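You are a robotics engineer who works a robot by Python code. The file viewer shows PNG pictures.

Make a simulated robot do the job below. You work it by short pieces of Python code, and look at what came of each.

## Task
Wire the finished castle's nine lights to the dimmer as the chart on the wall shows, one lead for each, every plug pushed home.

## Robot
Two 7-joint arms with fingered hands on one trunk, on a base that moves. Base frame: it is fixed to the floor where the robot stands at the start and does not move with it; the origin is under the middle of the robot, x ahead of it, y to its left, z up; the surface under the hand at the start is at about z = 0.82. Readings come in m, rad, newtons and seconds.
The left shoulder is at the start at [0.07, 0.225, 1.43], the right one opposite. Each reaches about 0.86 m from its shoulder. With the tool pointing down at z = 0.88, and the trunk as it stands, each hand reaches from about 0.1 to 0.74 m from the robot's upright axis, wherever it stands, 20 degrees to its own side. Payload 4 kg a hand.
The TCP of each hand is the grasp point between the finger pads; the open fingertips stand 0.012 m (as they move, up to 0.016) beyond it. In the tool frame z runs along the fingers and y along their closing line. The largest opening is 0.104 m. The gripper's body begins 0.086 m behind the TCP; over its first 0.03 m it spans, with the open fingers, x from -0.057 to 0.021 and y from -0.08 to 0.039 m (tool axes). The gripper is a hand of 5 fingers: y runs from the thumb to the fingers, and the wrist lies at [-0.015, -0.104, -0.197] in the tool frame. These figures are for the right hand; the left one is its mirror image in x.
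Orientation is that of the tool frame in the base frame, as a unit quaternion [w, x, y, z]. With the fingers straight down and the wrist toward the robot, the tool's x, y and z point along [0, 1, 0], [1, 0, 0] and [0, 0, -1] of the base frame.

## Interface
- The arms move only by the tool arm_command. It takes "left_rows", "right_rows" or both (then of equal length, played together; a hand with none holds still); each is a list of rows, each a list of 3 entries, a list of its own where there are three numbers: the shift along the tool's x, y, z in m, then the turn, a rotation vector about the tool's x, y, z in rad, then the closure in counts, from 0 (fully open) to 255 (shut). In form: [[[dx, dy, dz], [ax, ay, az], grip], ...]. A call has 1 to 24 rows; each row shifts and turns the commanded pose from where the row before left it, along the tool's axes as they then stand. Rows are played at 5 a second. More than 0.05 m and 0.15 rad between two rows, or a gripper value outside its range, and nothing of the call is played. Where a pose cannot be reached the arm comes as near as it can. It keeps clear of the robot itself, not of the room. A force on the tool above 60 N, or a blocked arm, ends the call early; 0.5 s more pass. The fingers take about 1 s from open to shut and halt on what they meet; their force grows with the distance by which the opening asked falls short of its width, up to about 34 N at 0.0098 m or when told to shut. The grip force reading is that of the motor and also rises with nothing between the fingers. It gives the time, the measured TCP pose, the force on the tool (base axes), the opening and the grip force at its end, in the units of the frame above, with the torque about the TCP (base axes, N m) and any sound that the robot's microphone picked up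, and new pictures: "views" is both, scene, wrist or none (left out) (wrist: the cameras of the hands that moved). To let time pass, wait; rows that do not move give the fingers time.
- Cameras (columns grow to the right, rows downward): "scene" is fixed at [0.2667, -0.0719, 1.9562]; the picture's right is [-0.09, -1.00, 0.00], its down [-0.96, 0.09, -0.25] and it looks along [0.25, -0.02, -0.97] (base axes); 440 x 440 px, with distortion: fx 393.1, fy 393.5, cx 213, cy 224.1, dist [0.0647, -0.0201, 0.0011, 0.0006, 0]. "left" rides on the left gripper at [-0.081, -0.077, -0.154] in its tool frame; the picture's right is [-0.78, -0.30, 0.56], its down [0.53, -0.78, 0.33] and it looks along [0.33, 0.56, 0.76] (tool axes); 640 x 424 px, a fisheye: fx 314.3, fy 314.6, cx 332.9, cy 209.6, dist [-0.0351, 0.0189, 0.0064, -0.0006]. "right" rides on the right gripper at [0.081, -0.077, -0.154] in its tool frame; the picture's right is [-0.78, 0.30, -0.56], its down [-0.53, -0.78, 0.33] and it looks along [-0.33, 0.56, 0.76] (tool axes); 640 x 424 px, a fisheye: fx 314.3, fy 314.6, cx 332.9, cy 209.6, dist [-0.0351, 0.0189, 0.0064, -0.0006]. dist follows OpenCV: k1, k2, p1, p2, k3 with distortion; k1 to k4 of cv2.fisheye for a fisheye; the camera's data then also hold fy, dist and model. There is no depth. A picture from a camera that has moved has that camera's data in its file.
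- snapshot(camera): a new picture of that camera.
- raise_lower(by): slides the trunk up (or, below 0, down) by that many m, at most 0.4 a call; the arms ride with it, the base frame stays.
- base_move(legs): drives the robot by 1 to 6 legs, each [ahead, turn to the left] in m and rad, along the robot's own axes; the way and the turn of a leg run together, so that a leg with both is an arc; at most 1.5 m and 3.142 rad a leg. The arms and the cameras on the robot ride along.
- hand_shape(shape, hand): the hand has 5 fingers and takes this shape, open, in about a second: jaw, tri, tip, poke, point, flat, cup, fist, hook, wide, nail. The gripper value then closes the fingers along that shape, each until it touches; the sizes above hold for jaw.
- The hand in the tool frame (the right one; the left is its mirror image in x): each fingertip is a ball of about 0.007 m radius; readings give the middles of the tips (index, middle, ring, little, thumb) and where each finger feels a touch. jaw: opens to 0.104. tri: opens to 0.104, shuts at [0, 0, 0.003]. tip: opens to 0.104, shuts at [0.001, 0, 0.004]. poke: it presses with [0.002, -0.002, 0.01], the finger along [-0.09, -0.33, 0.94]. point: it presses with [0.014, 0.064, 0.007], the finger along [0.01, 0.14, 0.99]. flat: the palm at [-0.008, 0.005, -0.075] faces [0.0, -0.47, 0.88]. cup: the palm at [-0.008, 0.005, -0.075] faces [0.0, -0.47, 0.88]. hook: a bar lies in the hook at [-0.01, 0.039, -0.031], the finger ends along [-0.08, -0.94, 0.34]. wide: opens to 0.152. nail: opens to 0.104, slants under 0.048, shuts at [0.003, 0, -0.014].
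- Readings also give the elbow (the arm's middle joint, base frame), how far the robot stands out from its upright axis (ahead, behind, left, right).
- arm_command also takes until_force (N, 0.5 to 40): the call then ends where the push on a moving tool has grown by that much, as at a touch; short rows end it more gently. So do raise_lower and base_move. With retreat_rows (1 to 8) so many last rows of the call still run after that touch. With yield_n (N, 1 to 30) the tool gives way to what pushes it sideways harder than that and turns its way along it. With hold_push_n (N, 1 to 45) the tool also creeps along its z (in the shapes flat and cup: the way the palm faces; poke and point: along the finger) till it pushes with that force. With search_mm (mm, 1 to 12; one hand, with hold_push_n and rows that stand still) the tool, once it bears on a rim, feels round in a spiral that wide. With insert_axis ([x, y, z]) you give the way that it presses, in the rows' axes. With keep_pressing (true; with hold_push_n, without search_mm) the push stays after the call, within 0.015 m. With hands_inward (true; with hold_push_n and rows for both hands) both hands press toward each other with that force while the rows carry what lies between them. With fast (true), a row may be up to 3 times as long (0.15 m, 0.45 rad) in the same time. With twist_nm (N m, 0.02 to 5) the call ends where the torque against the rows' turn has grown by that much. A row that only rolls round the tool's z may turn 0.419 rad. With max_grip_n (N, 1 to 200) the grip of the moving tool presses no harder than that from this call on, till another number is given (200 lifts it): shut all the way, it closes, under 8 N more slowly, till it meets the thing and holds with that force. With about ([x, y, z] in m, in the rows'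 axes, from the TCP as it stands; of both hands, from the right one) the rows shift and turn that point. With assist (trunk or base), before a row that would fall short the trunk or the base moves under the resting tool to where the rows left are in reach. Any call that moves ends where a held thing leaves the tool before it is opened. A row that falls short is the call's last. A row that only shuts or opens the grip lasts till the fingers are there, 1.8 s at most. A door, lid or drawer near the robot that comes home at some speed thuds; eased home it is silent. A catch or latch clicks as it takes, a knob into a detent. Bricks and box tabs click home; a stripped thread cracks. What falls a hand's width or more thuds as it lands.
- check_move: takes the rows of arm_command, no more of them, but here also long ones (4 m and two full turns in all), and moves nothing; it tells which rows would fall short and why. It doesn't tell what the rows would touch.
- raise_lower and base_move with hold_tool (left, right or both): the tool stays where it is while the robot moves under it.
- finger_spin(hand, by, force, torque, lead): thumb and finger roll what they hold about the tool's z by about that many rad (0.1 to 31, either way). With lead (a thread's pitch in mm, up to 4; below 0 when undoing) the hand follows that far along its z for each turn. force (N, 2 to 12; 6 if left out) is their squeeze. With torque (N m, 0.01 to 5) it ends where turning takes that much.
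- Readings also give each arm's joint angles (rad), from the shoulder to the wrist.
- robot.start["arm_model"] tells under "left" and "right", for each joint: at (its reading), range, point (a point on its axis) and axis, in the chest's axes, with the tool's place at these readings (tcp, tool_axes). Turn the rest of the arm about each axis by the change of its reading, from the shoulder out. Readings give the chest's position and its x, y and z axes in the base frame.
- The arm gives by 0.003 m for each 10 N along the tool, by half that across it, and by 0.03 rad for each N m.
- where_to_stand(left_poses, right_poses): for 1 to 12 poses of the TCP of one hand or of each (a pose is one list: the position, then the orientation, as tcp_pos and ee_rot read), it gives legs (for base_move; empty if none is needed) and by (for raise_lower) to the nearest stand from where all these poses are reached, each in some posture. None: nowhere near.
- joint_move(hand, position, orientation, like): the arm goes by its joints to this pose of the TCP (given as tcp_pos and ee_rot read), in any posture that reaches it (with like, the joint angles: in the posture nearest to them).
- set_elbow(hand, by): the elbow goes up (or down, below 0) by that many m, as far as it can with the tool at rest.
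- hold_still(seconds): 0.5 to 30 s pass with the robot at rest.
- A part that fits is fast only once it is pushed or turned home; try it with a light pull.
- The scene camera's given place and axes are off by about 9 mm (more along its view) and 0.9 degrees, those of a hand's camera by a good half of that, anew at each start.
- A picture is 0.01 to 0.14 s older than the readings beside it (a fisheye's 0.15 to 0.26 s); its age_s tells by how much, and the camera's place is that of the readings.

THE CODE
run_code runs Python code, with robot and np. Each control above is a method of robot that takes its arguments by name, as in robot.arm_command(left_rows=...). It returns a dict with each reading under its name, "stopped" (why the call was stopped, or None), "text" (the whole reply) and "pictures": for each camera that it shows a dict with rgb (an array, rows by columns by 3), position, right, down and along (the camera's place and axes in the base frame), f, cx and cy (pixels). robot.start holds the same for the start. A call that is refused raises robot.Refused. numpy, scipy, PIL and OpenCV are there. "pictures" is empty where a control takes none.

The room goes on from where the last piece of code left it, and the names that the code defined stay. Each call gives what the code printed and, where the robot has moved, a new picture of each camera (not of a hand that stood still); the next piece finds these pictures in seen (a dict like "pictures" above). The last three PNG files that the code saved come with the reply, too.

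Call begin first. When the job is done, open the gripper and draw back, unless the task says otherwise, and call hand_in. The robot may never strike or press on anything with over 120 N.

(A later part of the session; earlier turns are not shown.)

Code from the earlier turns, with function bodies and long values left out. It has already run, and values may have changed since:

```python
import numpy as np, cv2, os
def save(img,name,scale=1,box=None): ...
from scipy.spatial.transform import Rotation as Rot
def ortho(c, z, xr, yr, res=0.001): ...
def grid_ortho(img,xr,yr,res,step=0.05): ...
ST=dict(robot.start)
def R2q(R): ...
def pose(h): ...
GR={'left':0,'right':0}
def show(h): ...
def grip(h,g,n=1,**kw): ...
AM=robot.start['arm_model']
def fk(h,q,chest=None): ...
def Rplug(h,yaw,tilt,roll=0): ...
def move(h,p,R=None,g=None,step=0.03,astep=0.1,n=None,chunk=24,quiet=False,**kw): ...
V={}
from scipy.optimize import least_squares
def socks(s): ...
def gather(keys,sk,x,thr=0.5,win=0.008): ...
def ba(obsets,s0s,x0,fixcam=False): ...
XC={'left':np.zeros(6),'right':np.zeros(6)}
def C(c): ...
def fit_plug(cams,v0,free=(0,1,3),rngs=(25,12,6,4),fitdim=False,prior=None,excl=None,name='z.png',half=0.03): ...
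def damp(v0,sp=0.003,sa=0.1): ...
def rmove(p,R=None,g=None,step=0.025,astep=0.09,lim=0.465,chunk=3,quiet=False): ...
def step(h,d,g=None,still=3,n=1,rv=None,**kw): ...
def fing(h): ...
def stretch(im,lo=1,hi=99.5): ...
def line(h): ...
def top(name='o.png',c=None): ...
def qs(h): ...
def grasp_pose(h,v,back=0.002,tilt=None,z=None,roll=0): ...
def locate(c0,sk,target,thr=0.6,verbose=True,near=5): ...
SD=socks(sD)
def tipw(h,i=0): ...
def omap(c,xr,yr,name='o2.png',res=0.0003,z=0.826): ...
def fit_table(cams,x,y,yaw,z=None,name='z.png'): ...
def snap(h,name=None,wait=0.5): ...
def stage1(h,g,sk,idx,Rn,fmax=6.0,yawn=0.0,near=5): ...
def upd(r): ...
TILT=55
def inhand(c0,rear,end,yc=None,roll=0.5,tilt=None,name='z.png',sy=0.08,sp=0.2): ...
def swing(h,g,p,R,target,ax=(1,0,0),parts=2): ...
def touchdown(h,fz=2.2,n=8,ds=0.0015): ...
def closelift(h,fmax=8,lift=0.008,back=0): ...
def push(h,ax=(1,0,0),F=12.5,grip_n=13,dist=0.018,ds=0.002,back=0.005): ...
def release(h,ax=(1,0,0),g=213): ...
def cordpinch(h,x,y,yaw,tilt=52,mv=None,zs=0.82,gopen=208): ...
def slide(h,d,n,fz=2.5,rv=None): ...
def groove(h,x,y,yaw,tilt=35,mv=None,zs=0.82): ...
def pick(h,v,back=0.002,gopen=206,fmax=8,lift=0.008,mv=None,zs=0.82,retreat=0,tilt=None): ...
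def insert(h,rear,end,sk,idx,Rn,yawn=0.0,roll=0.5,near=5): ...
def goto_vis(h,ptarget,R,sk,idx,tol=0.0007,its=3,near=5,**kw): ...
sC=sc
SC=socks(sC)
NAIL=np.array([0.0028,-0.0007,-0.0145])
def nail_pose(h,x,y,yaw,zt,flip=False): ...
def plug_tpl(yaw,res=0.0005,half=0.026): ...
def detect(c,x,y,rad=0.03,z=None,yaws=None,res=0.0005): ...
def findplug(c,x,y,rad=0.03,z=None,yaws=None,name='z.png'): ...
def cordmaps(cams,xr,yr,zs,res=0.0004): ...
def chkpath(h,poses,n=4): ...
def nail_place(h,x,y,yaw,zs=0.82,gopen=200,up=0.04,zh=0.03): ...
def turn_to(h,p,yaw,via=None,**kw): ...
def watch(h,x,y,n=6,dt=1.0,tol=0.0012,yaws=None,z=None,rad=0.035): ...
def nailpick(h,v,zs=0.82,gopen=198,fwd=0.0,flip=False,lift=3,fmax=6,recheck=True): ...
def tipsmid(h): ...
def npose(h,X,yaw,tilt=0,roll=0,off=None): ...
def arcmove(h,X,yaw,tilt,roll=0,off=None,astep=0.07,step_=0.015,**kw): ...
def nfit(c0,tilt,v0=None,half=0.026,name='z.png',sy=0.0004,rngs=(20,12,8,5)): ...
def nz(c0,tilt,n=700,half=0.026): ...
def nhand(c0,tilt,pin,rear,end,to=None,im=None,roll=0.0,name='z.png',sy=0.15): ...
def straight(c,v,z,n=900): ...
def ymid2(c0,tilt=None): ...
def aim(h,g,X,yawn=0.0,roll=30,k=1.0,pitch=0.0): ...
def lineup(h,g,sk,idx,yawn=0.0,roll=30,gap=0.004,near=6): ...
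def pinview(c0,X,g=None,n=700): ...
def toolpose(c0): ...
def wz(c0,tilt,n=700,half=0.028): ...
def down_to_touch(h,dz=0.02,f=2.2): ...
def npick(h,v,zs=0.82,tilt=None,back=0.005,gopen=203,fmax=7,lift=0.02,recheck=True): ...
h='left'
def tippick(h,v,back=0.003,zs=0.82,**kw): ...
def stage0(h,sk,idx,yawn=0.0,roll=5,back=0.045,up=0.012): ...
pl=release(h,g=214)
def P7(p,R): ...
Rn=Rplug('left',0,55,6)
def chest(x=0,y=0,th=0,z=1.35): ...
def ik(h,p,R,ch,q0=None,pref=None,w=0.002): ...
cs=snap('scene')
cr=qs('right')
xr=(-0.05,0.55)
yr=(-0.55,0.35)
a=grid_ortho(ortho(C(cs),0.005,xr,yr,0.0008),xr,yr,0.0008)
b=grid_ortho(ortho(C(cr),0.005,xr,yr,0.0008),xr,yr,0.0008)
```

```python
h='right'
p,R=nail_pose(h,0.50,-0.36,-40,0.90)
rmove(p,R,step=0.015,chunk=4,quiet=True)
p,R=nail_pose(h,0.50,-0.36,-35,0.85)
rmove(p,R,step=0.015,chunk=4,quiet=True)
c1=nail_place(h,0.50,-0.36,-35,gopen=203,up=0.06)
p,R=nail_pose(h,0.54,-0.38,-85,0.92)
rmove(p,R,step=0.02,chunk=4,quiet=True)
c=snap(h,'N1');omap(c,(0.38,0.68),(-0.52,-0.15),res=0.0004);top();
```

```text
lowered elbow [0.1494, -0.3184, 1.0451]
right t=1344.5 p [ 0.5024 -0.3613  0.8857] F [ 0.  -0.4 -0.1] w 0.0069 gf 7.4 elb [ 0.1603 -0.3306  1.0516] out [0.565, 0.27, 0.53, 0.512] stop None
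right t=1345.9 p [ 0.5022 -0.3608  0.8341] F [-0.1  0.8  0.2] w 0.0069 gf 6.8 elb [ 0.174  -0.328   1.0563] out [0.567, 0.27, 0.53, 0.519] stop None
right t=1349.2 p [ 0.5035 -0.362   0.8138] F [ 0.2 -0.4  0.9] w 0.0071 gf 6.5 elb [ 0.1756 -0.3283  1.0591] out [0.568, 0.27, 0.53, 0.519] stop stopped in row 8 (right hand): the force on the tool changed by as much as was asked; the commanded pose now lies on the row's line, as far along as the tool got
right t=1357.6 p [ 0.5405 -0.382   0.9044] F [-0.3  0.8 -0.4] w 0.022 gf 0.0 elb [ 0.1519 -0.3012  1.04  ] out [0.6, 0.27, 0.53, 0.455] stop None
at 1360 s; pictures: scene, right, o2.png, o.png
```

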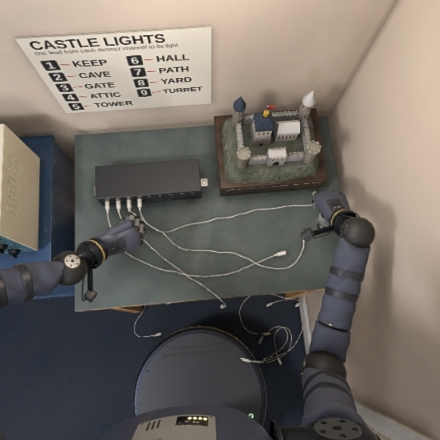

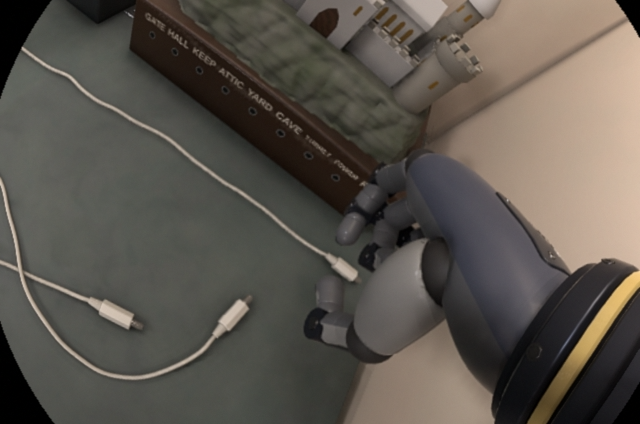

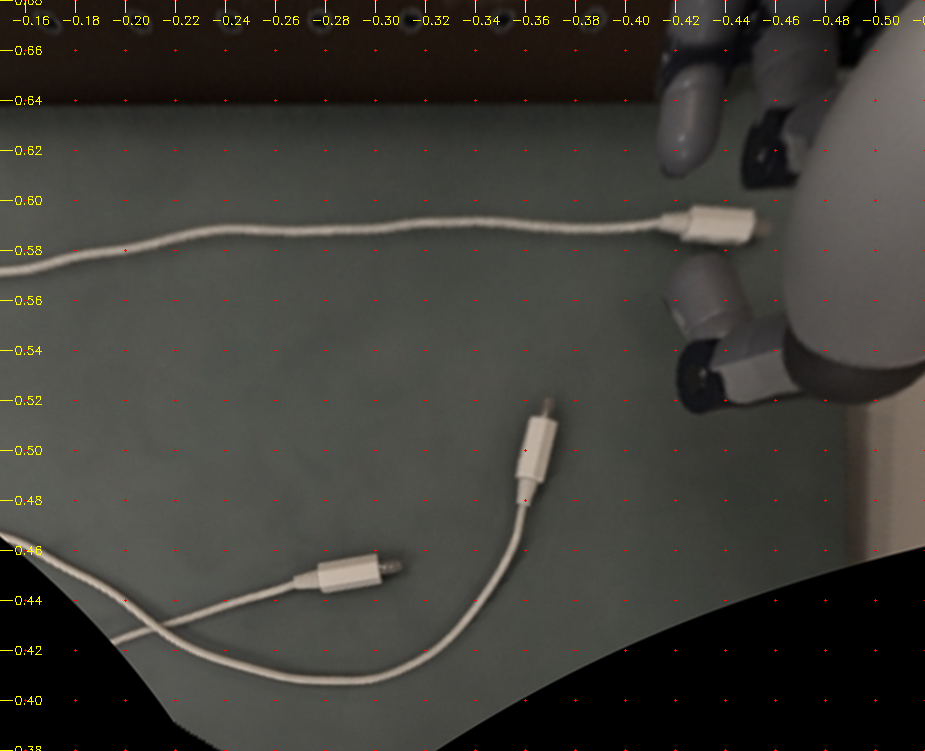

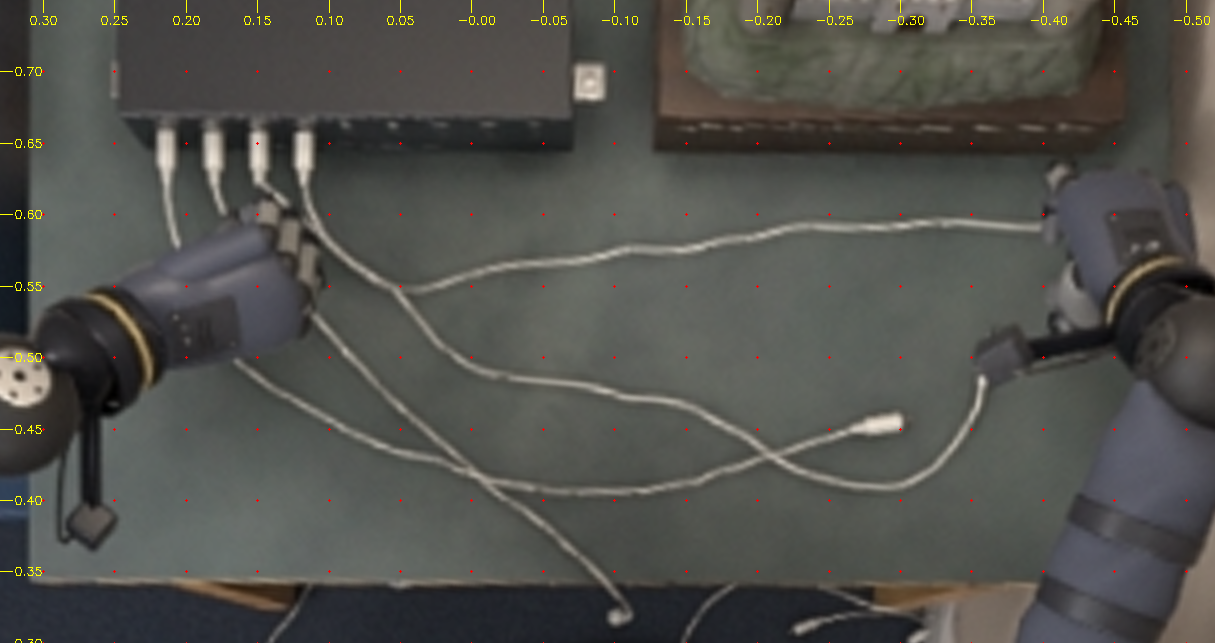

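```python
def gmove(h,X,yaw,tilt,roll=0,f=2.8,step_=0.005,tries=3):
    """guarded straight move of the pinch point; a stop without a lasting force is noise"""
    for k in range(tries):
        arcmove(h,X,yaw,tilt,roll,step_=step_,until_force=f)
        if not ST['stopped']: return True
        step(h,[0,0,0],still=3)
        if np.linalg.norm(ST[h+'_mean force'])>0.9: line(h);print('  touch',ST.get(h+'_touch'));return False
    return False
def npick(h,v,zs=0.82,tilt=0,back=0.0,gopen=200,fmax=6,lift=0.024,hover=0.05,flip=False,recheck=True):
    def where(v,z): return np.r_[v[:2]-back*np.array([np.cos(v[3]),np.sin(v[3])]),z]
    def hy(v): return np.degrees(v[3])+(180 if flip else 0)
    GR[h]=gopen
    arcmove(h,where(v,zs+hover),hy(v),tilt,astep=0.12,step_=0.02)
    if ST['short'] or ST['stopped']: show(h);return False
    if not gmove(h,where(v,zs+0.025),hy(v),tilt): return False
    if recheck:
        c=snap(h,'N1');yw=int(np.degrees(v[3]));d=detect(c,v[0],v[1],0.014,zs+0.0065,yaws=range(yw-21,yw+22,3));print('  recheck',np.round(d,4))
        if d[0]>0.7: v=np.array([d[1],d[2],v[2],np.radians(d[3])])
        arcmove(h,where(v,zs+0.019),hy(v),tilt)
    gmove(h,where(v,zs+0.001),hy(v),tilt,f=2.5,step_=0.003)
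    print('  tips',tipw(h,0),tipw(h,4),'out',ST['stands out'])
    c=snap(h,'pre',wait=0)
    if max(tipw(h,0)[2],tipw(h,4)[2])>zs+0.0135:
        save(c['rgb'][170:380,220:430],'n.png',3);print('too high');return False
    GR[h]=255
    upd(robot.arm_command(**{h+'_rows':[[[0,0,0],[0,0,0],255]]*4},max_grip_n=fmax,hold_push_n=3));line(h)
    step(h,[0,0,lift],n=max(2,int(lift/0.008)),still=3);line(h);fing(h)
    c2=snap(h,'held',wait=0)
    save(np.hstack([c['rgb'][170:380,220:430],c2['rgb'][170:380,220:430]]),'n.png',3)
    return holding(h)
def holding(h):
    t=ST.get(h+'_touch')
    return bool(t and t[0] is not None and t[4] is not None and np.linalg.norm(np.array(ST[h+'_fingertips'][0])-ST[h+'_fingertips'][4])>0.0165)
v=findplug(c,0.59,-0.439)
print(npick(h,v,tilt=8,back=0.003,hover=0.08,gopen=204))
```

```text
match 0.92 at 0.5900 -0.4385 -90
plug [ 0.5903 -0.4369  0.8265] [-92.   0.   0.] n [44] med 1.18
  p [ 0.5903 -0.4386  0.8613] F [-0.83, -0.19, 0.88] T [0.03, -0.05, 0.02] w 0.02 gf 0.1 
  touch [[0.0002, 0.0443, -0.0284], None, None, None, None]
False
at 1370 s; pictures: scene, right, z.png
```

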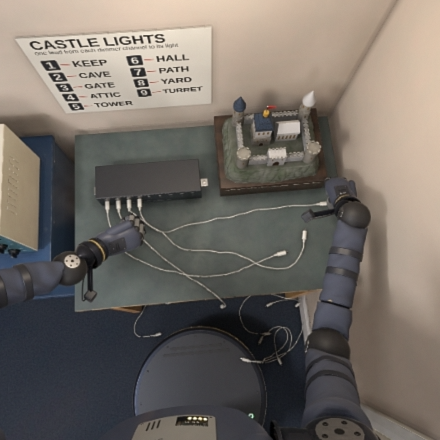

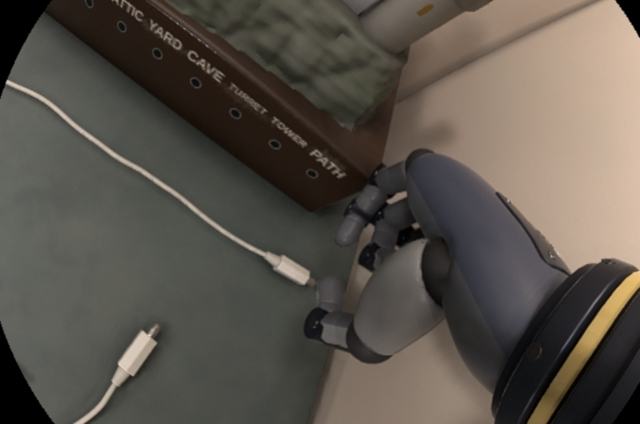

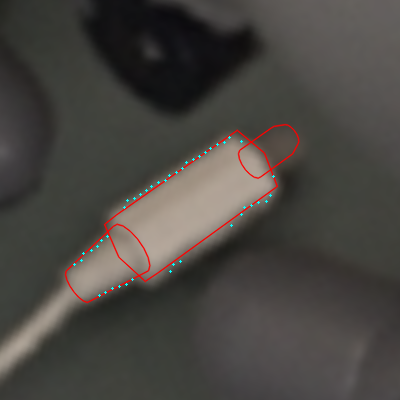

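```python
step(h,[-0.006,0,0.008],n=2,still=0)
v2=v.copy();v2[3]=np.radians(-108);v2[0]-=0.002;v2[1]-=0.001
print(npick(h,v2,tilt=12,back=0.0,hover=0.065,gopen=206,recheck=False))
```

```text
p [ 0.5879 -0.444   0.8147] F [0.0, 0.07, 1.7] T [0.02, -0.06, -0.01] w 0.0194 gf 0.1 
  touch [[0.0057, 0.0125, -0.0062], None, None, None, None]
  tips [ 0.6049 -0.4447  0.8275] [ 0.5732 -0.4327  0.8287] out [0.65, 0.27, 0.531, 0.493]
  p [ 0.5881 -0.4444  0.8139] F [0.57, 0.0, 3.47] T [0.02, -0.03, 0.02] w 0.0073 gf 6.2 
  p [ 0.587  -0.4425  0.836 ] F [-0.05, 0.12, 0.24] T [0.02, -0.01, 0.02] w 0.0076 gf 3.0 
  w 0.0076 gf 3.0 idx [0.0025, 0.0093, -0.014] th [0.0032, -0.0131, -0.0152] touch [[0.0032, 0.0056, -0.0128], None, None, None, [0.0042, -0.0069, -0.0139]] F [-0.05, 0.12, 0.24]
True
at 1386 s; pictures: scene, right, n.png
```

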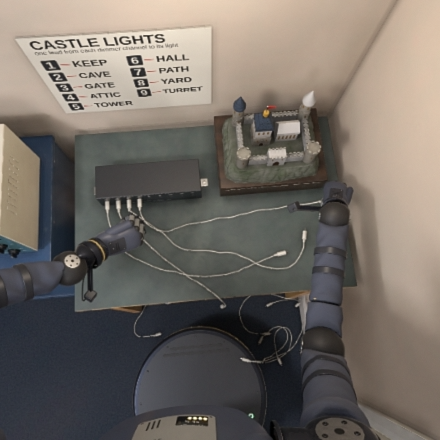

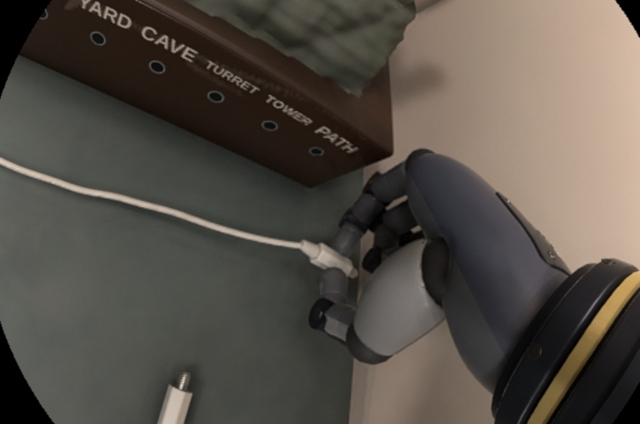

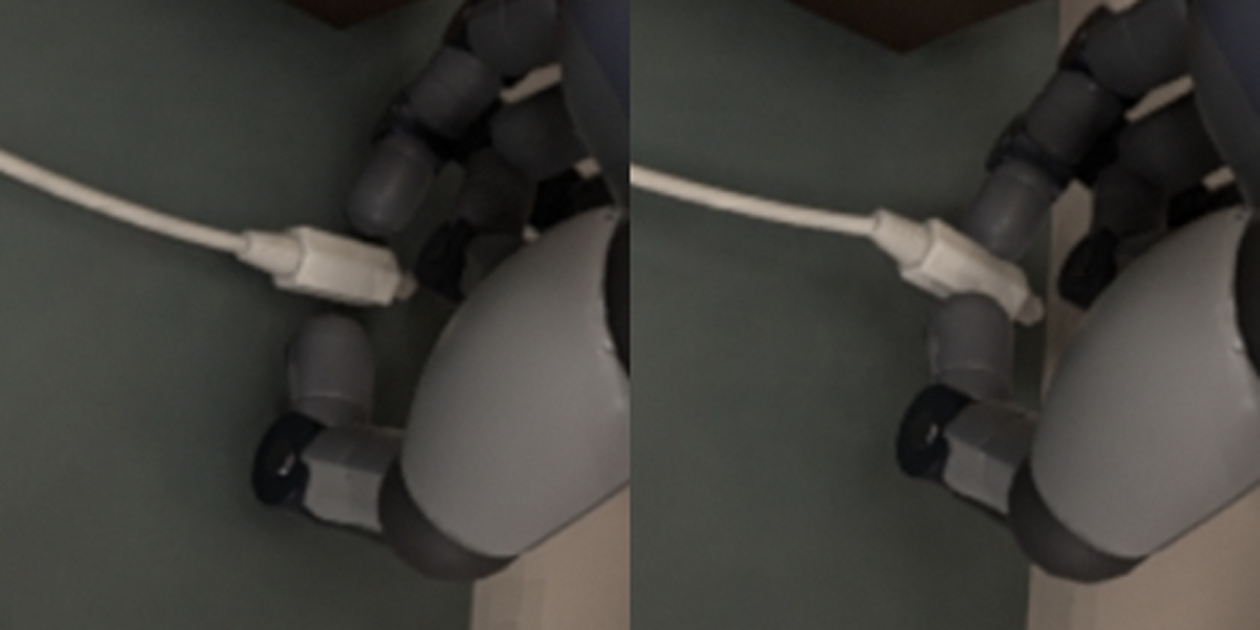

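```python
def rarc(X,yaw,tilt=0,roll=0,lim=0.49,**kw):
    """right arm, pinch point on a straight line, in short pieces, watching the wall"""
    h='right';p0,R0=pose(h);X0=p0+R0@NAIL;R1=Rplug(h,yaw,tilt,roll);rv=Rot.from_matrix(R0.T@R1).as_rotvec()
    n=max(1,int(np.ceil(max(np.linalg.norm(np.array(X)-X0)/0.06,np.linalg.norm(rv)/0.3))))
    for i in range(1,n+1):
        R=R0@Rot.from_rotvec(rv*i/n).as_matrix();p=X0+(np.array(X)-X0)*i/n-R@NAIL
        move(h,p,R,step=0.02,astep=0.1,quiet=True,**kw)
        if ST['stopped']: break
        if ST['right_elbow'][1]<-0.385:
            upd(robot.set_elbow(hand='right',by=-0.04));print('  lowered elbow',ST['right_elbow'])
            if ST['right_elbow'][1]<-0.40: print('elbow near wall');break
    show(h);return not ST['stopped']
step(h,[-0.02,0.003,0.005],n=3,still=0)
for X,yw,tl in (([0.54,-0.40,0.89],-95,10),([0.43,-0.28,0.98],-70,5),([0.40,-0.15,0.97],-20,5),([0.45,-0.15,0.89],5,10),([0.535,-0.17,0.85],10,12)):
    if not rarc(X,yw,tl): break
print(holding(h));top();
```

```text
right t=1390.6 p [ 0.5408 -0.4034  0.876 ] F [-0.3  0.1 -0.2] w 0.0072 gf 2.3 elb [ 0.1371 -0.3143  1.0447] out [0.596, 0.27, 0.53, 0.453] stop None
right t=1395.6 p [ 0.4333 -0.284   0.966 ] F [ 0.6 -0.2 -0.1] w 0.0071 gf 2.7 elb [ 0.054  -0.3284  1.0404] out [0.556, 0.27, 0.53, 0.393] stop None
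right t=1399.2 p [ 0.4035 -0.1512  0.9559] F [-0.2  1.  -0.3] w 0.0071 gf 2.6 elb [ 0.0933 -0.3562  1.0482] out [0.557, 0.27, 0.53, 0.427] stop None
right t=1401.8 p [ 0.4545 -0.1474  0.877 ] F [ 0.   0.1 -0.6] w 0.0071 gf 2.5 elb [ 0.1491 -0.3502  1.0559] out [0.557, 0.27, 0.53, 0.426] stop None
right t=1404.4 p [ 0.5402 -0.1695  0.8356] F [-0.3 -1.4 -0.7] w 0.0071 gf 3.0 elb [ 0.2312 -0.3243  1.0826] out [0.583, 0.27, 0.53, 0.394] stop None
True
at 1405 s; pictures: scene, right, o.png
```

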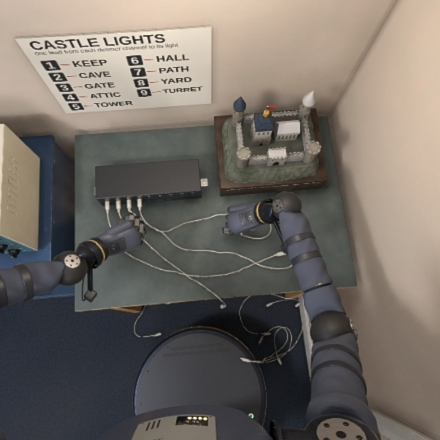

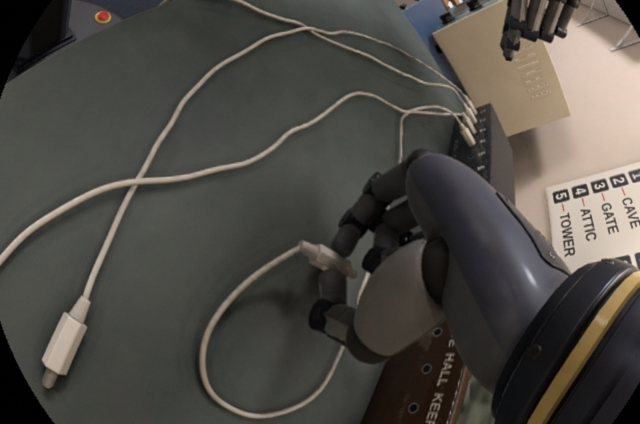

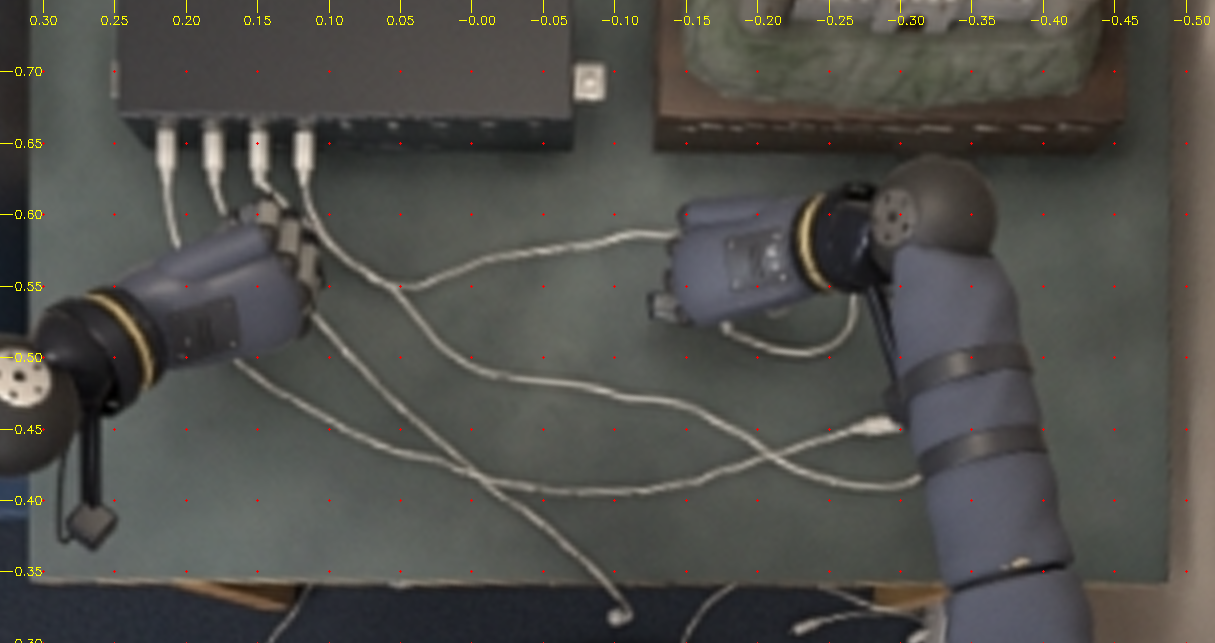

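```python
def nplace(h,x,y,yaw,tilt=0,zs=0.82,gopen=204,up=0.05):
    arcmove(h,[x,y,zs+0.022],yaw,tilt,astep=0.1)
    gmove(h,[x,y,zs+0.002],yaw,tilt,f=2.2,step_=0.003)
    grip(h,gopen,2);upd(robot.hold_still(seconds=0.6))
    move(h,pose(h)[0]+[0,0,up],step=0.008,quiet=True)
nplace(h,0.53,-0.165,-10,12,up=0.06)
c=snap(h,'N1');v=findplug(c,0.53,-0.165,rad=0.04)
rarc([0.42,-0.33,1.02],-75,5)
c=snap(h,'N1');top();
```

```text
p [ 0.5352 -0.1641  0.8138] F [-0.32, -0.25, 1.0] T [0.02, -0.02, 0.0] w 0.0074 gf 3.4 
  touch [[0.0033, 0.0048, -0.012], None, None, None, [0.0048, -0.0074, -0.0143]]
  match 0.86 at 0.5305 -0.1620 -6
plug [ 0.5284 -0.1625  0.8265] [-4.3  0.   0. ] n [48] med 1.28
right t=1423.9 p [ 0.4214 -0.3339  1.0058] F [ 0.6  0.1 -0.4] w 0.0221 gf 0.1 elb [ 0.0496 -0.3727  1.0559] out [0.556, 0.27, 0.53, 0.44] stop None
at 1426 s; pictures: scene, right, z.png, o.png
```

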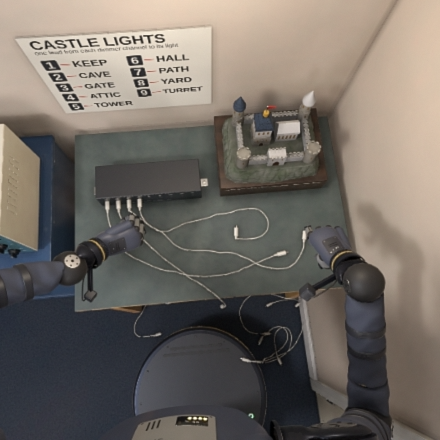

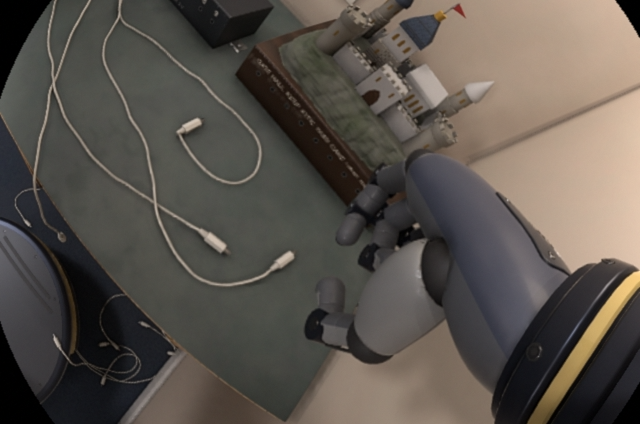

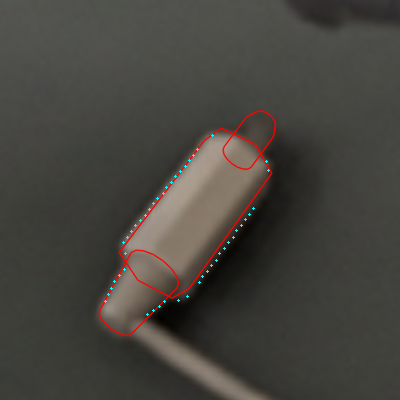

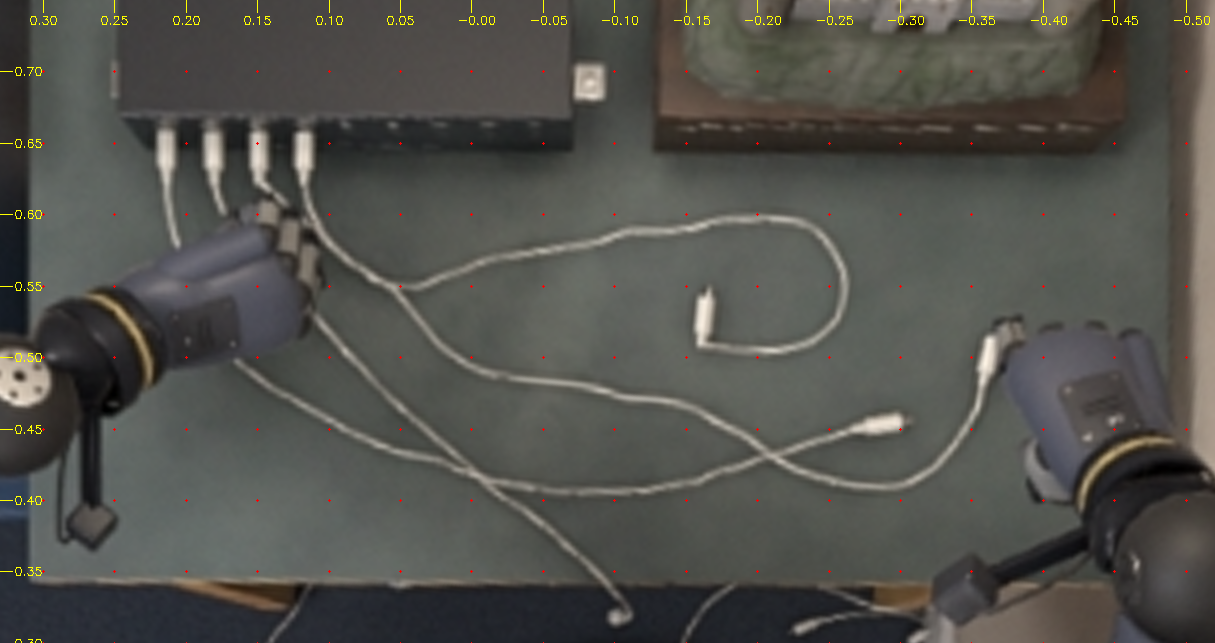

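```python
for k in range(3):
    r=upd(robot.base_move(legs=[[0.0,-0.204]],hold_tool='both'))
    print(ST['robot x, y, heading'],r['stopped'],ST['right_elbow'],ST['left_elbow'],ST['right_tcp_pos'],ST['left_tcp_pos'],ST['stands out'])
    if r['stopped']: print(r['text']);break
    if ST['right_elbow'][1]<-0.385: upd(robot.set_elbow(hand='right',by=-0.04));print(ST['right_elbow'])
```

```text
[-0.0015, -0.0015, -0.202] None [0.0523, -0.3608, 1.0489] [0.3171, 0.4599, 1.2934] [0.4233, -0.334, 1.0073] [0.5405, 0.1204, 0.9602] [0.537, 0.27, 0.589, 0.411]
[-0.0009, 0.0038, -0.407] None [0.0514, -0.3508, 1.0543] [0.3338, 0.4505, 1.3094] [0.4236, -0.3339, 1.0072] [0.5403, 0.1205, 0.9599] [0.573, 0.27, 0.617, 0.367]
[-0.003, 0.0033, -0.611] None [0.0456, -0.3332, 1.0629] [0.3683, 0.4211, 1.3521] [0.4227, -0.3334, 1.0069] [0.5401, 0.1199, 0.9604] [0.595, 0.27, 0.622, 0.311]
at 1438 s; pictures: scene
```

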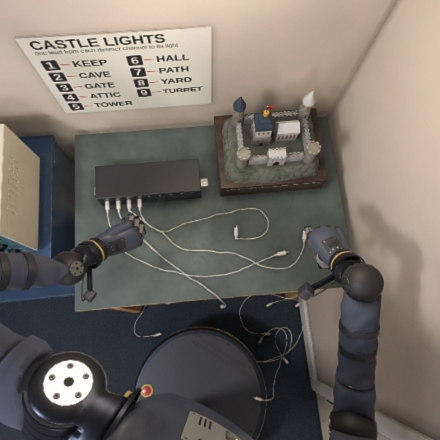

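```python
def clear(h='right'):
    p,R=pose(h);s=1 if h=='right' else -1
    w=p+R@np.array([-0.015*s,-0.104,-0.197]);cam=p+R@np.array([0.081*s,-0.077,-0.154])
    print('  ',h,'elbow',ST[h+'_elbow'],'wrist',w.round(3),'cam',cam.round(3),'tcp',p.round(3))
upd(robot.raise_lower(by=-0.07,hold_tool='both'));clear();clear('left')
rarc([0.30,-0.37,1.0],-90,5);clear()
h='left'
upd(robot.set_elbow(hand=h,by=-0.08));clear(h)
move(h,[0.52,-0.14,0.93],Rplug(h,-4,50),step=0.03,g=206);clear(h)
c=snap(h,'N1');v=fit_table([c],0.5284,-0.1625,-4)
p,Rm=locate(c,SC,0,near=8);print('TCP by rings - reading',(p-pose(h)[0])*1000)
```

```text
right elbow [0.0755, -0.3475, 1.0168] wrist [ 0.323 -0.357  1.205] cam [ 0.326 -0.261  1.155] tcp [ 0.423 -0.333  1.007]
   left elbow [0.3334, 0.4405, 1.3207] wrist [0.412 0.225 1.111] cam [0.374 0.198 1.013] tcp [0.539 0.119 0.962]
right t=1446.0 p [ 0.2998 -0.3732  0.9866] F [ 0.  -1.7  0. ] w 0.0221 gf 0.0 elb [-0.05   -0.3799  0.9926] out [0.512, 0.27, 0.616, 0.412] stop None
   right elbow [-0.05, -0.3799, 0.9926] wrist [ 0.196 -0.371  1.184] cam [ 0.222 -0.279  1.133] tcp [ 0.3   -0.373  0.987]
   left elbow [0.2624, 0.462, 1.241] wrist [0.411 0.225 1.11 ] cam [0.373 0.198 1.012] tcp [0.539 0.119 0.96 ]
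left t=1450.8 p [ 0.5197 -0.1393  0.9292] F [-0.8  0.  -0.7] w 0.02 gf 0.1 elb [0.5002 0.2221 1.2157] out [0.53, 0.27, 0.543, 0.412] stop None
   left elbow [0.5002, 0.2221, 1.2157] wrist [ 0.386 -0.026  1.068] cam [ 0.355 -0.051  0.967] tcp [ 0.52  -0.139  0.929]
plug [ 0.5303 -0.1652  0.8265] [-6.8  0.   0. ] n [26] med 0.48
  rings [(1, 0.75), (2, 0.74), (3, 0.75), (4, 0.74), (5, 0.78), (6, 0.64), (7, 0.71)] shift [ 1.4016 -1.1467 -0.784 ] res 1.2
TCP by rings - reading [ 1.8155 -1.5135 -0.0565]
at 1452 s; pictures: scene, right, left, z.png
```

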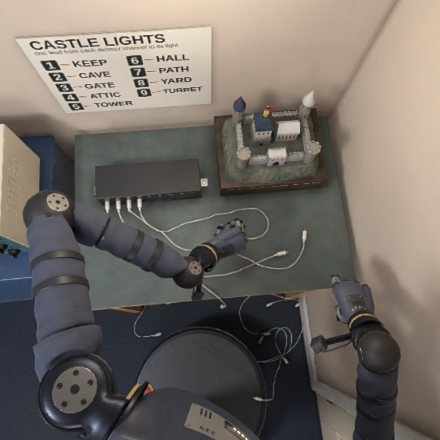

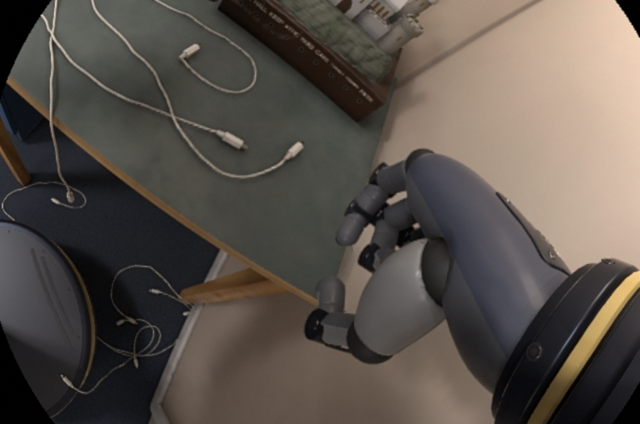

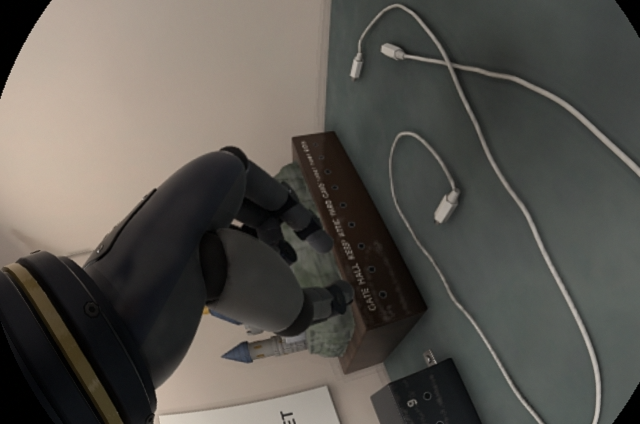

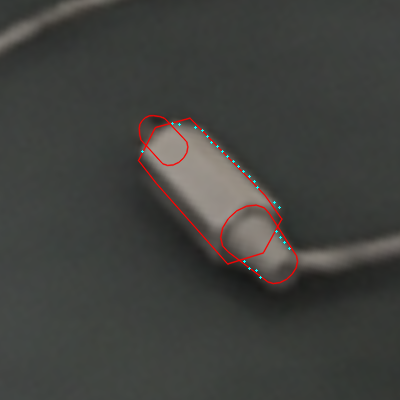

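```python
V['M0']=c
for i,(p,a) in enumerate([([0.585,-0.17,0.875],(0,55,6)),([0.585,-0.28,0.875],(0,55,6)),([0.56,-0.36,0.90],(10,45,20)),([0.55,-0.25,0.93],(25,40,10))]):
    move(h,p,Rplug(h,*a),step=0.025,quiet=True);clear(h)
    if ST['stopped'] or ST['short']: break
    snap(h,'M%d'%(i+1))
keys=[k for k in ('M0','M1','M2','M3','M4') if k in V]
oc=gather(keys,SC,XC['left'],0.62,0.005)
_,(sCl,)=ba([oc],[sC],XC['left'],fixcam=True)
SCL=socks(sCl);print(SCL-SC)
```

```text
left elbow [0.5047, 0.1618, 1.1923] wrist [ 0.432 -0.081  1.01 ] cam [ 0.412 -0.096  0.904] tcp [ 0.585 -0.171  0.874]
   left elbow [0.4909, 0.0623, 1.1791] wrist [ 0.433 -0.192  1.011] cam [ 0.414 -0.208  0.905] tcp [ 0.587 -0.282  0.876]
   left elbow [0.4421, -0.0496, 1.197] wrist [ 0.425 -0.337  1.077] cam [ 0.386 -0.335  0.976] tcp [ 0.56  -0.36   0.901]
   left elbow [0.4927, 0.0489, 1.2166] wrist [ 0.413 -0.231  1.105] cam [ 0.375 -0.259  1.007] tcp [ 0.549 -0.251  0.929]
n 31 rms px 0.10933841636966142
cam [0.002  0.0039 0.0001 0.0046 0.0057 0.0036] sd [0.     0.     0.     0.0001 0.0001 0.0001]
sock [ 0.6405 -0.2802  0.8619  0.0009  0.0311] sd [0.0008 0.0004 0.0004 0.0025 0.0001]
['M0', 'M1', 'M2', 'M3', 'M4']
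[[ 0.4397 -0.0252 -0.0227  0.0748  1.5554 -0.0533]
 [-0.2634  0.1255 -0.015  -0.1507 -0.1273  0.8186]
 [-0.1756 -0.0451 -0.0843  0.2172 -0.2443  0.3518]
 [ 0.1037  0.0266  0.5428  0.3923  0.1012  0.154 ]
 [-0.0493 -0.0387 -0.2747  0.1008 -0.2754 -1.6981]]
[[-0.0007  0.0014 -0.0003]
 [-0.0009  0.0013 -0.0003]
 [-0.001   0.0013 -0.0003]
 [-0.0012  0.0012 -0.0003]
 [-0.0013  0.0011 -0.0003]
 [-0.0015  0.0011 -0.0003]
 [-0.0016  0.001  -0.0003]
 [-0.0018  0.0009 -0.0003]
 [-0.0019  0.0009 -0.0003]]
at 1466 s; pictures: scene, left
```

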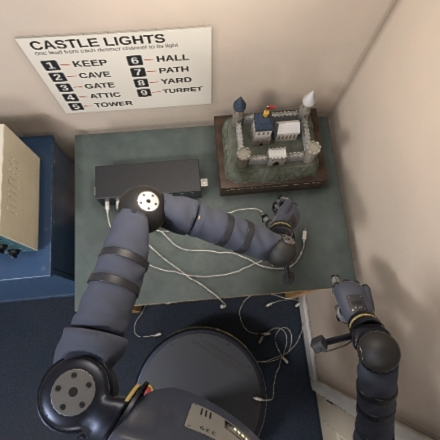

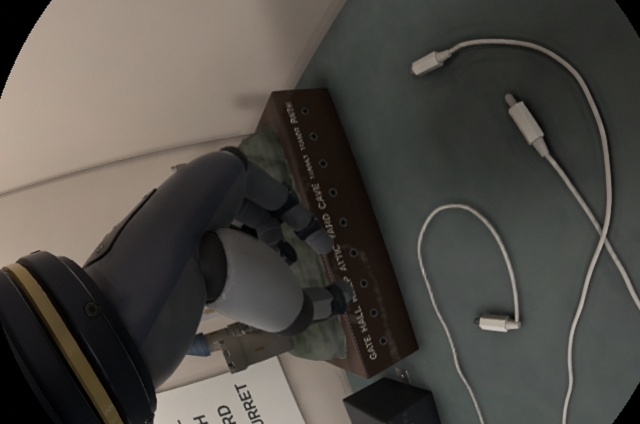

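```python
def tippick(h,v,back=0.003,zs=0.82,c0=None,**kw):
    p,R=grasp_pose(h,v,back,None,z=zs+0.055)
    move(h,p,R,g=206,step=0.025,astep=0.12,quiet=True)
    if ST['short'] or ST['stopped']: show(h);return False
    c=snap(h,'N1');v0=np.r_[v[:4],0,0]
    v2=fit_plug([C(c)],v0,rngs=(14,10,6),prior=damp(v0,0.002,0.15),name='f.png');tippick.v=v2
    if np.linalg.norm(v2[:2]-v[:2])>0.006: print('it has moved');return False
    return pick(h,v2,back=back,zs=zs,**kw)
v=findplug(V['M4'],0.53,-0.164)
if tippick(h,v): stage0(h,SCL,0)
```

```text
match 0.89 at 0.5310 -0.1595 -6
plug [ 0.5298 -0.1587  0.8265] [-5.5  0.   0. ] n [22] med 0.23
plug [ 0.5264 -0.1586  0.8265] [-5.5  0.   0. ] n [2] med 0.01
left t=1473.4 p [ 0.5212 -0.1583  0.8765] F [-0.4  0.2  1.5] w 0.0199 gf 0.1 elb [0.5009 0.1762 1.1901] out [0.541, 0.27, 0.51, 0.411] stop None
  p [ 0.5199 -0.1595  0.8293] F [-0.26, 0.18, -0.14] T [0.02, -0.02, -0.01] w 0.0199 gf 0.0 
  p [ 0.5196 -0.1592  0.8293] F [0.37, -0.45, 1.21] T [0.03, 0.02, -0.03] w 0.0197 gf 0.1 
  p [ 0.5195 -0.1592  0.8294] F [0.37, -0.16, 2.94] T [-0.04, -0.05, -0.02] w 0.0194 gf 0.0 
  tips [ 0.5206 -0.1762  0.8267] [ 0.5242 -0.1414  0.8273] [[-0.0035, 0.0191, 0.0132], None, None, None, [-0.0032, -0.0215, 0.0118]]
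  p [ 0.5192 -0.1594  0.8293] F [-0.11, -0.74, 2.49] T [-0.05, -0.03, -0.04] w 0.016 gf 7.6 
  p [ 0.5206 -0.1579  0.8364] F [0.05, 0.07, 0.23] T [0.02, 0.01, 0.0] w 0.0141 gf 3.7 
  w 0.0141 gf 3.7 idx [-0.0015, 0.0127, 0.0041] th [-0.0003, -0.0101, 0.0018] touch [[0.0001, 0.0075, 0.002], None, None, None, [0.0011, -0.0036, 0.0017]] F [0.05, 0.07, 0.23]
left t=1488.3 p [ 0.5955 -0.1556  0.8746] F [-0.1 -0.4 -0.1] w 0.0106 gf 3.4 elb [0.5058 0.1739 1.2041] out [0.595, 0.27, 0.51, 0.411] stop None
  w 0.0106 gf 3.8 idx [-0.0015, 0.0127, 0.0041] th [0.0, -0.0106, 0.003] touch [[-0.0004, 0.008, 0.0021], None, None, None, [0.0003, -0.0035, 0.0021]] F [-0.25, 0.19, -0.01]
at 1490 s; pictures: scene, left, f.png, z.png
```

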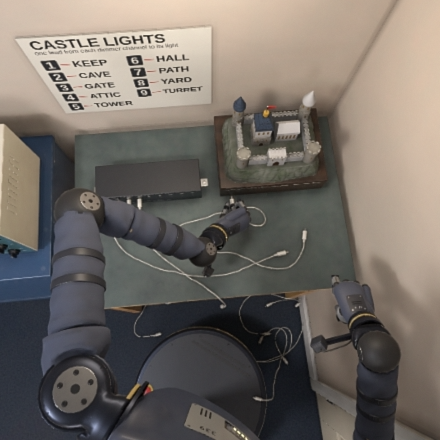

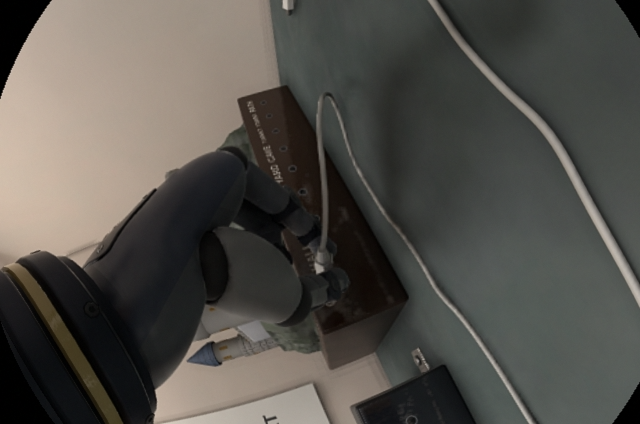

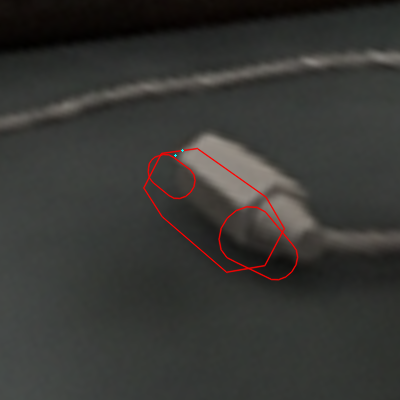

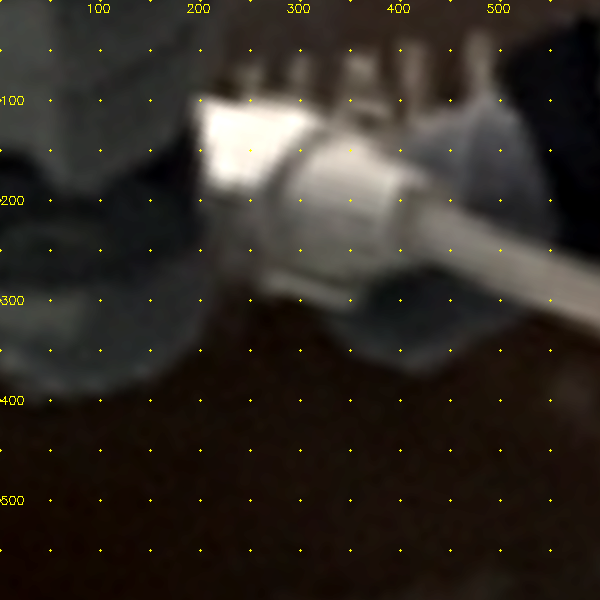

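```python
g=inhand(V['held'],(335,208),(425,222),name='f.png',sy=0.12,roll=0.5)
res=stage1(h,g,SCL,0,Rplug(h,0,TILT,6),fmax=2.5,near=8)
```

```text
centre [ 7.3 -1.3  2.4] yaw,pitch [ 3.3 -0.5] pin [28.5 -0.1  2.3] axis above tips 5.1, centre ahead of tips 4.7
  rings [(5, 0.65), (6, 0.7), (7, 0.74), (9, 0.66)] shift [-1.1537 -0.336  -0.151 ] res 1.1
  err mm [ 2.8107 -1.0444  1.2744]
  rings [(5, 0.65), (6, 0.73), (7, 0.67), (9, 0.6)] shift [-0.0549  0.0419  0.9778] res 0.6
  err mm [-0.1636  0.5386 -0.2147]
  p [ 0.608  -0.1551  0.8602] F [0.15, 0.3, 0.08] T [0.03, 0.0, -0.01] w 0.0106 gf 3.4 
  p [ 0.612  -0.1544  0.86  ] F [-0.04, -0.01, -0.22] T [-0.01, 0.02, 0.01] w 0.0106 gf 3.8 
  p [ 0.6136 -0.156   0.8602] F [-0.25, 0.02, 0.1] T [-0.02, 0.01, 0.0] w 0.0106 gf 3.3 
  p [ 0.6148 -0.1548  0.8594] F [-1.36, -0.11, -0.11] T [0.0, -0.02, -0.01] w 0.0106 gf 4.0 
  p [ 0.6178 -0.1557  0.8603] F [-1.81, -0.02, -0.28] T [0.01, 0.02, -0.01] w 0.012 gf 3.0 
  p [ 0.6178 -0.1556  0.8604] F [-1.93, 0.06, -0.44] T [-0.01, 0.02, -0.01] w 0.0109 gf 6.7 
  p [ 0.6191 -0.1571  0.8607] F [-3.26, 0.49, -0.08] T [-0.01, 0.0, 0.05] w 0.0104 gf 8.4 
  rings [(4, 0.7), (5, 0.69), (6, 0.73), (7, 0.68), (8, 0.61), (9, 0.61)] shift [-0.7672 -0.0074  0.5927] res 1.1
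force TCP past first-touch position (mm) [ 7.0672 -0.608   0.4361]
at 1507 s; pictures: scene, left, f.png, z.png
```

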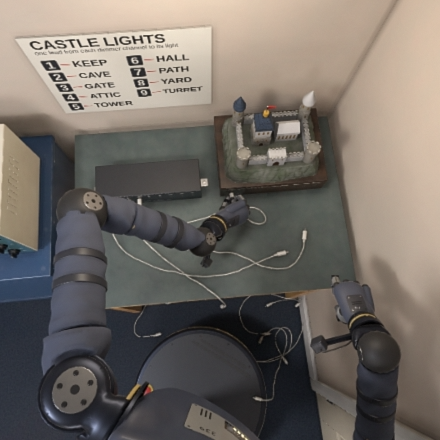

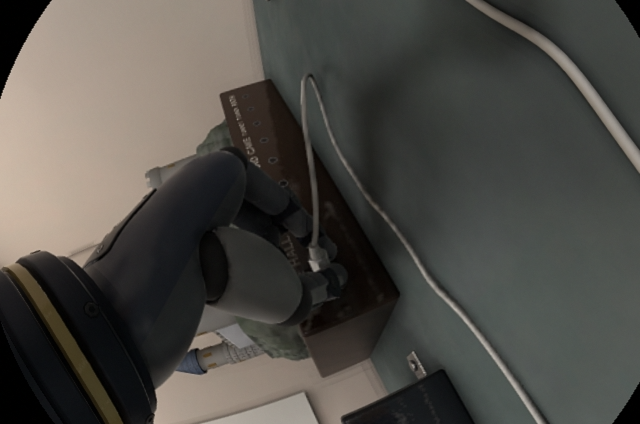

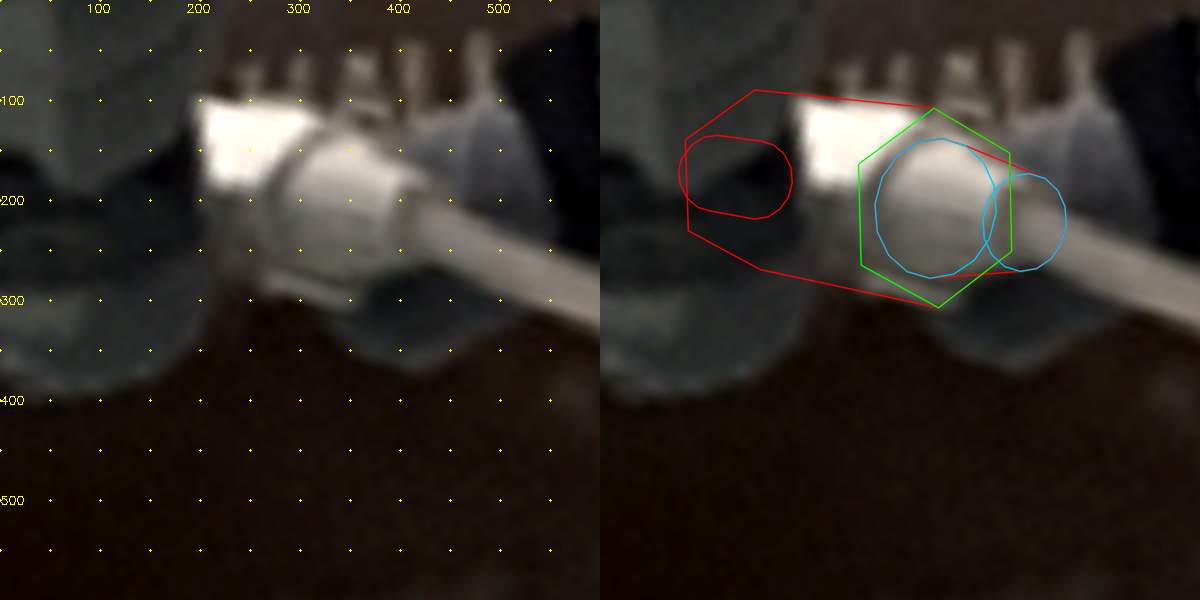

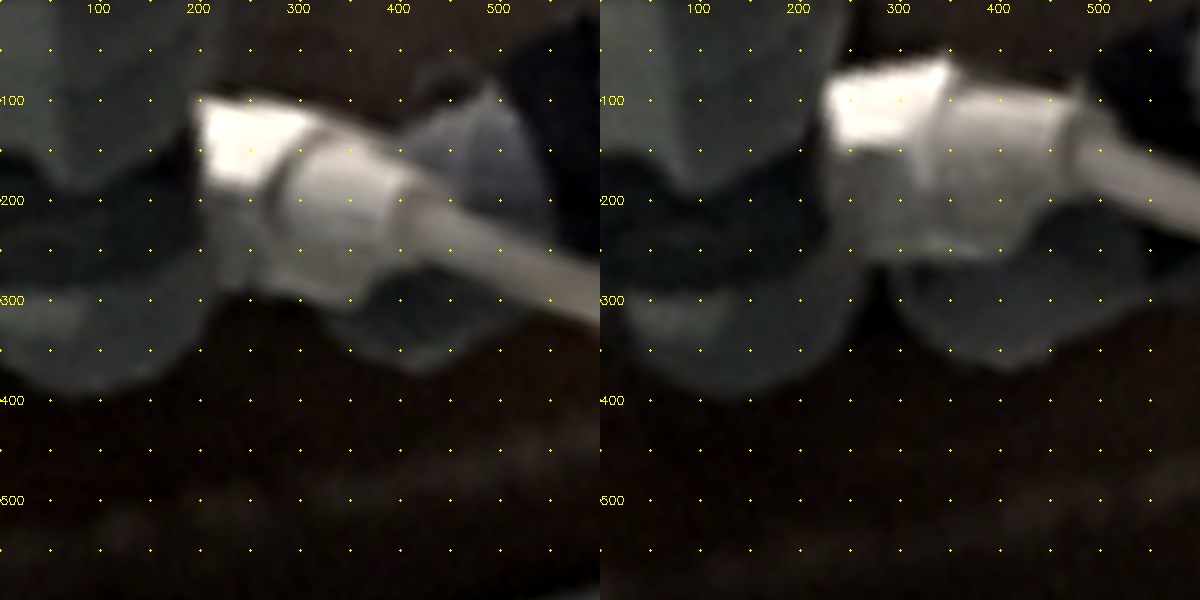

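```python
def pinerr(c0,g,sk,idx,near=8):
    p,Rm=locate(c0,sk,idx,near=near,verbose=False);a=Rm@g['G'].T@g['a']
    e=p+Rm@g['G'].T@g['pin']-sk[idx]
    print('pin end - socket (mm)',(e*1000).round(1),'at the face',((e-a*e[0]/a[0])*1000).round(1),'yaw,pitch',np.degrees([np.arctan2(a[1],a[0]),np.arcsin(a[2])]).round(1));return e
g2=inhand(V['s2'],(385,162),(487,148),name='f.png',sy=0.12,sp=0.4,roll=0.5)
pinerr(V['s2'],g2,SCL,0);fing(h)
```

```text
centre [ 4.4 -2.7  3.7] yaw,pitch [ 6.7 -8.4] pin [25.4 -0.2  0.5] axis above tips 6.1, centre ahead of tips 2.1
pin end - socket (mm) [ 3.9 -1.2 -1.3] at the face [ 0.  -1.6 -0.8] yaw,pitch [ 5.9 -7.7]
  w 0.0104 gf 8.4 idx [-0.0008, 0.0117, 0.003] th [-0.0011, -0.007, 0.0018] touch [[0.0012, 0.0086, 0.002], None, None, None, [0.0018, -0.0017, 0.0008]] F [-3.26, 0.49, -0.08]
at 1507 s; pictures: f.png
```

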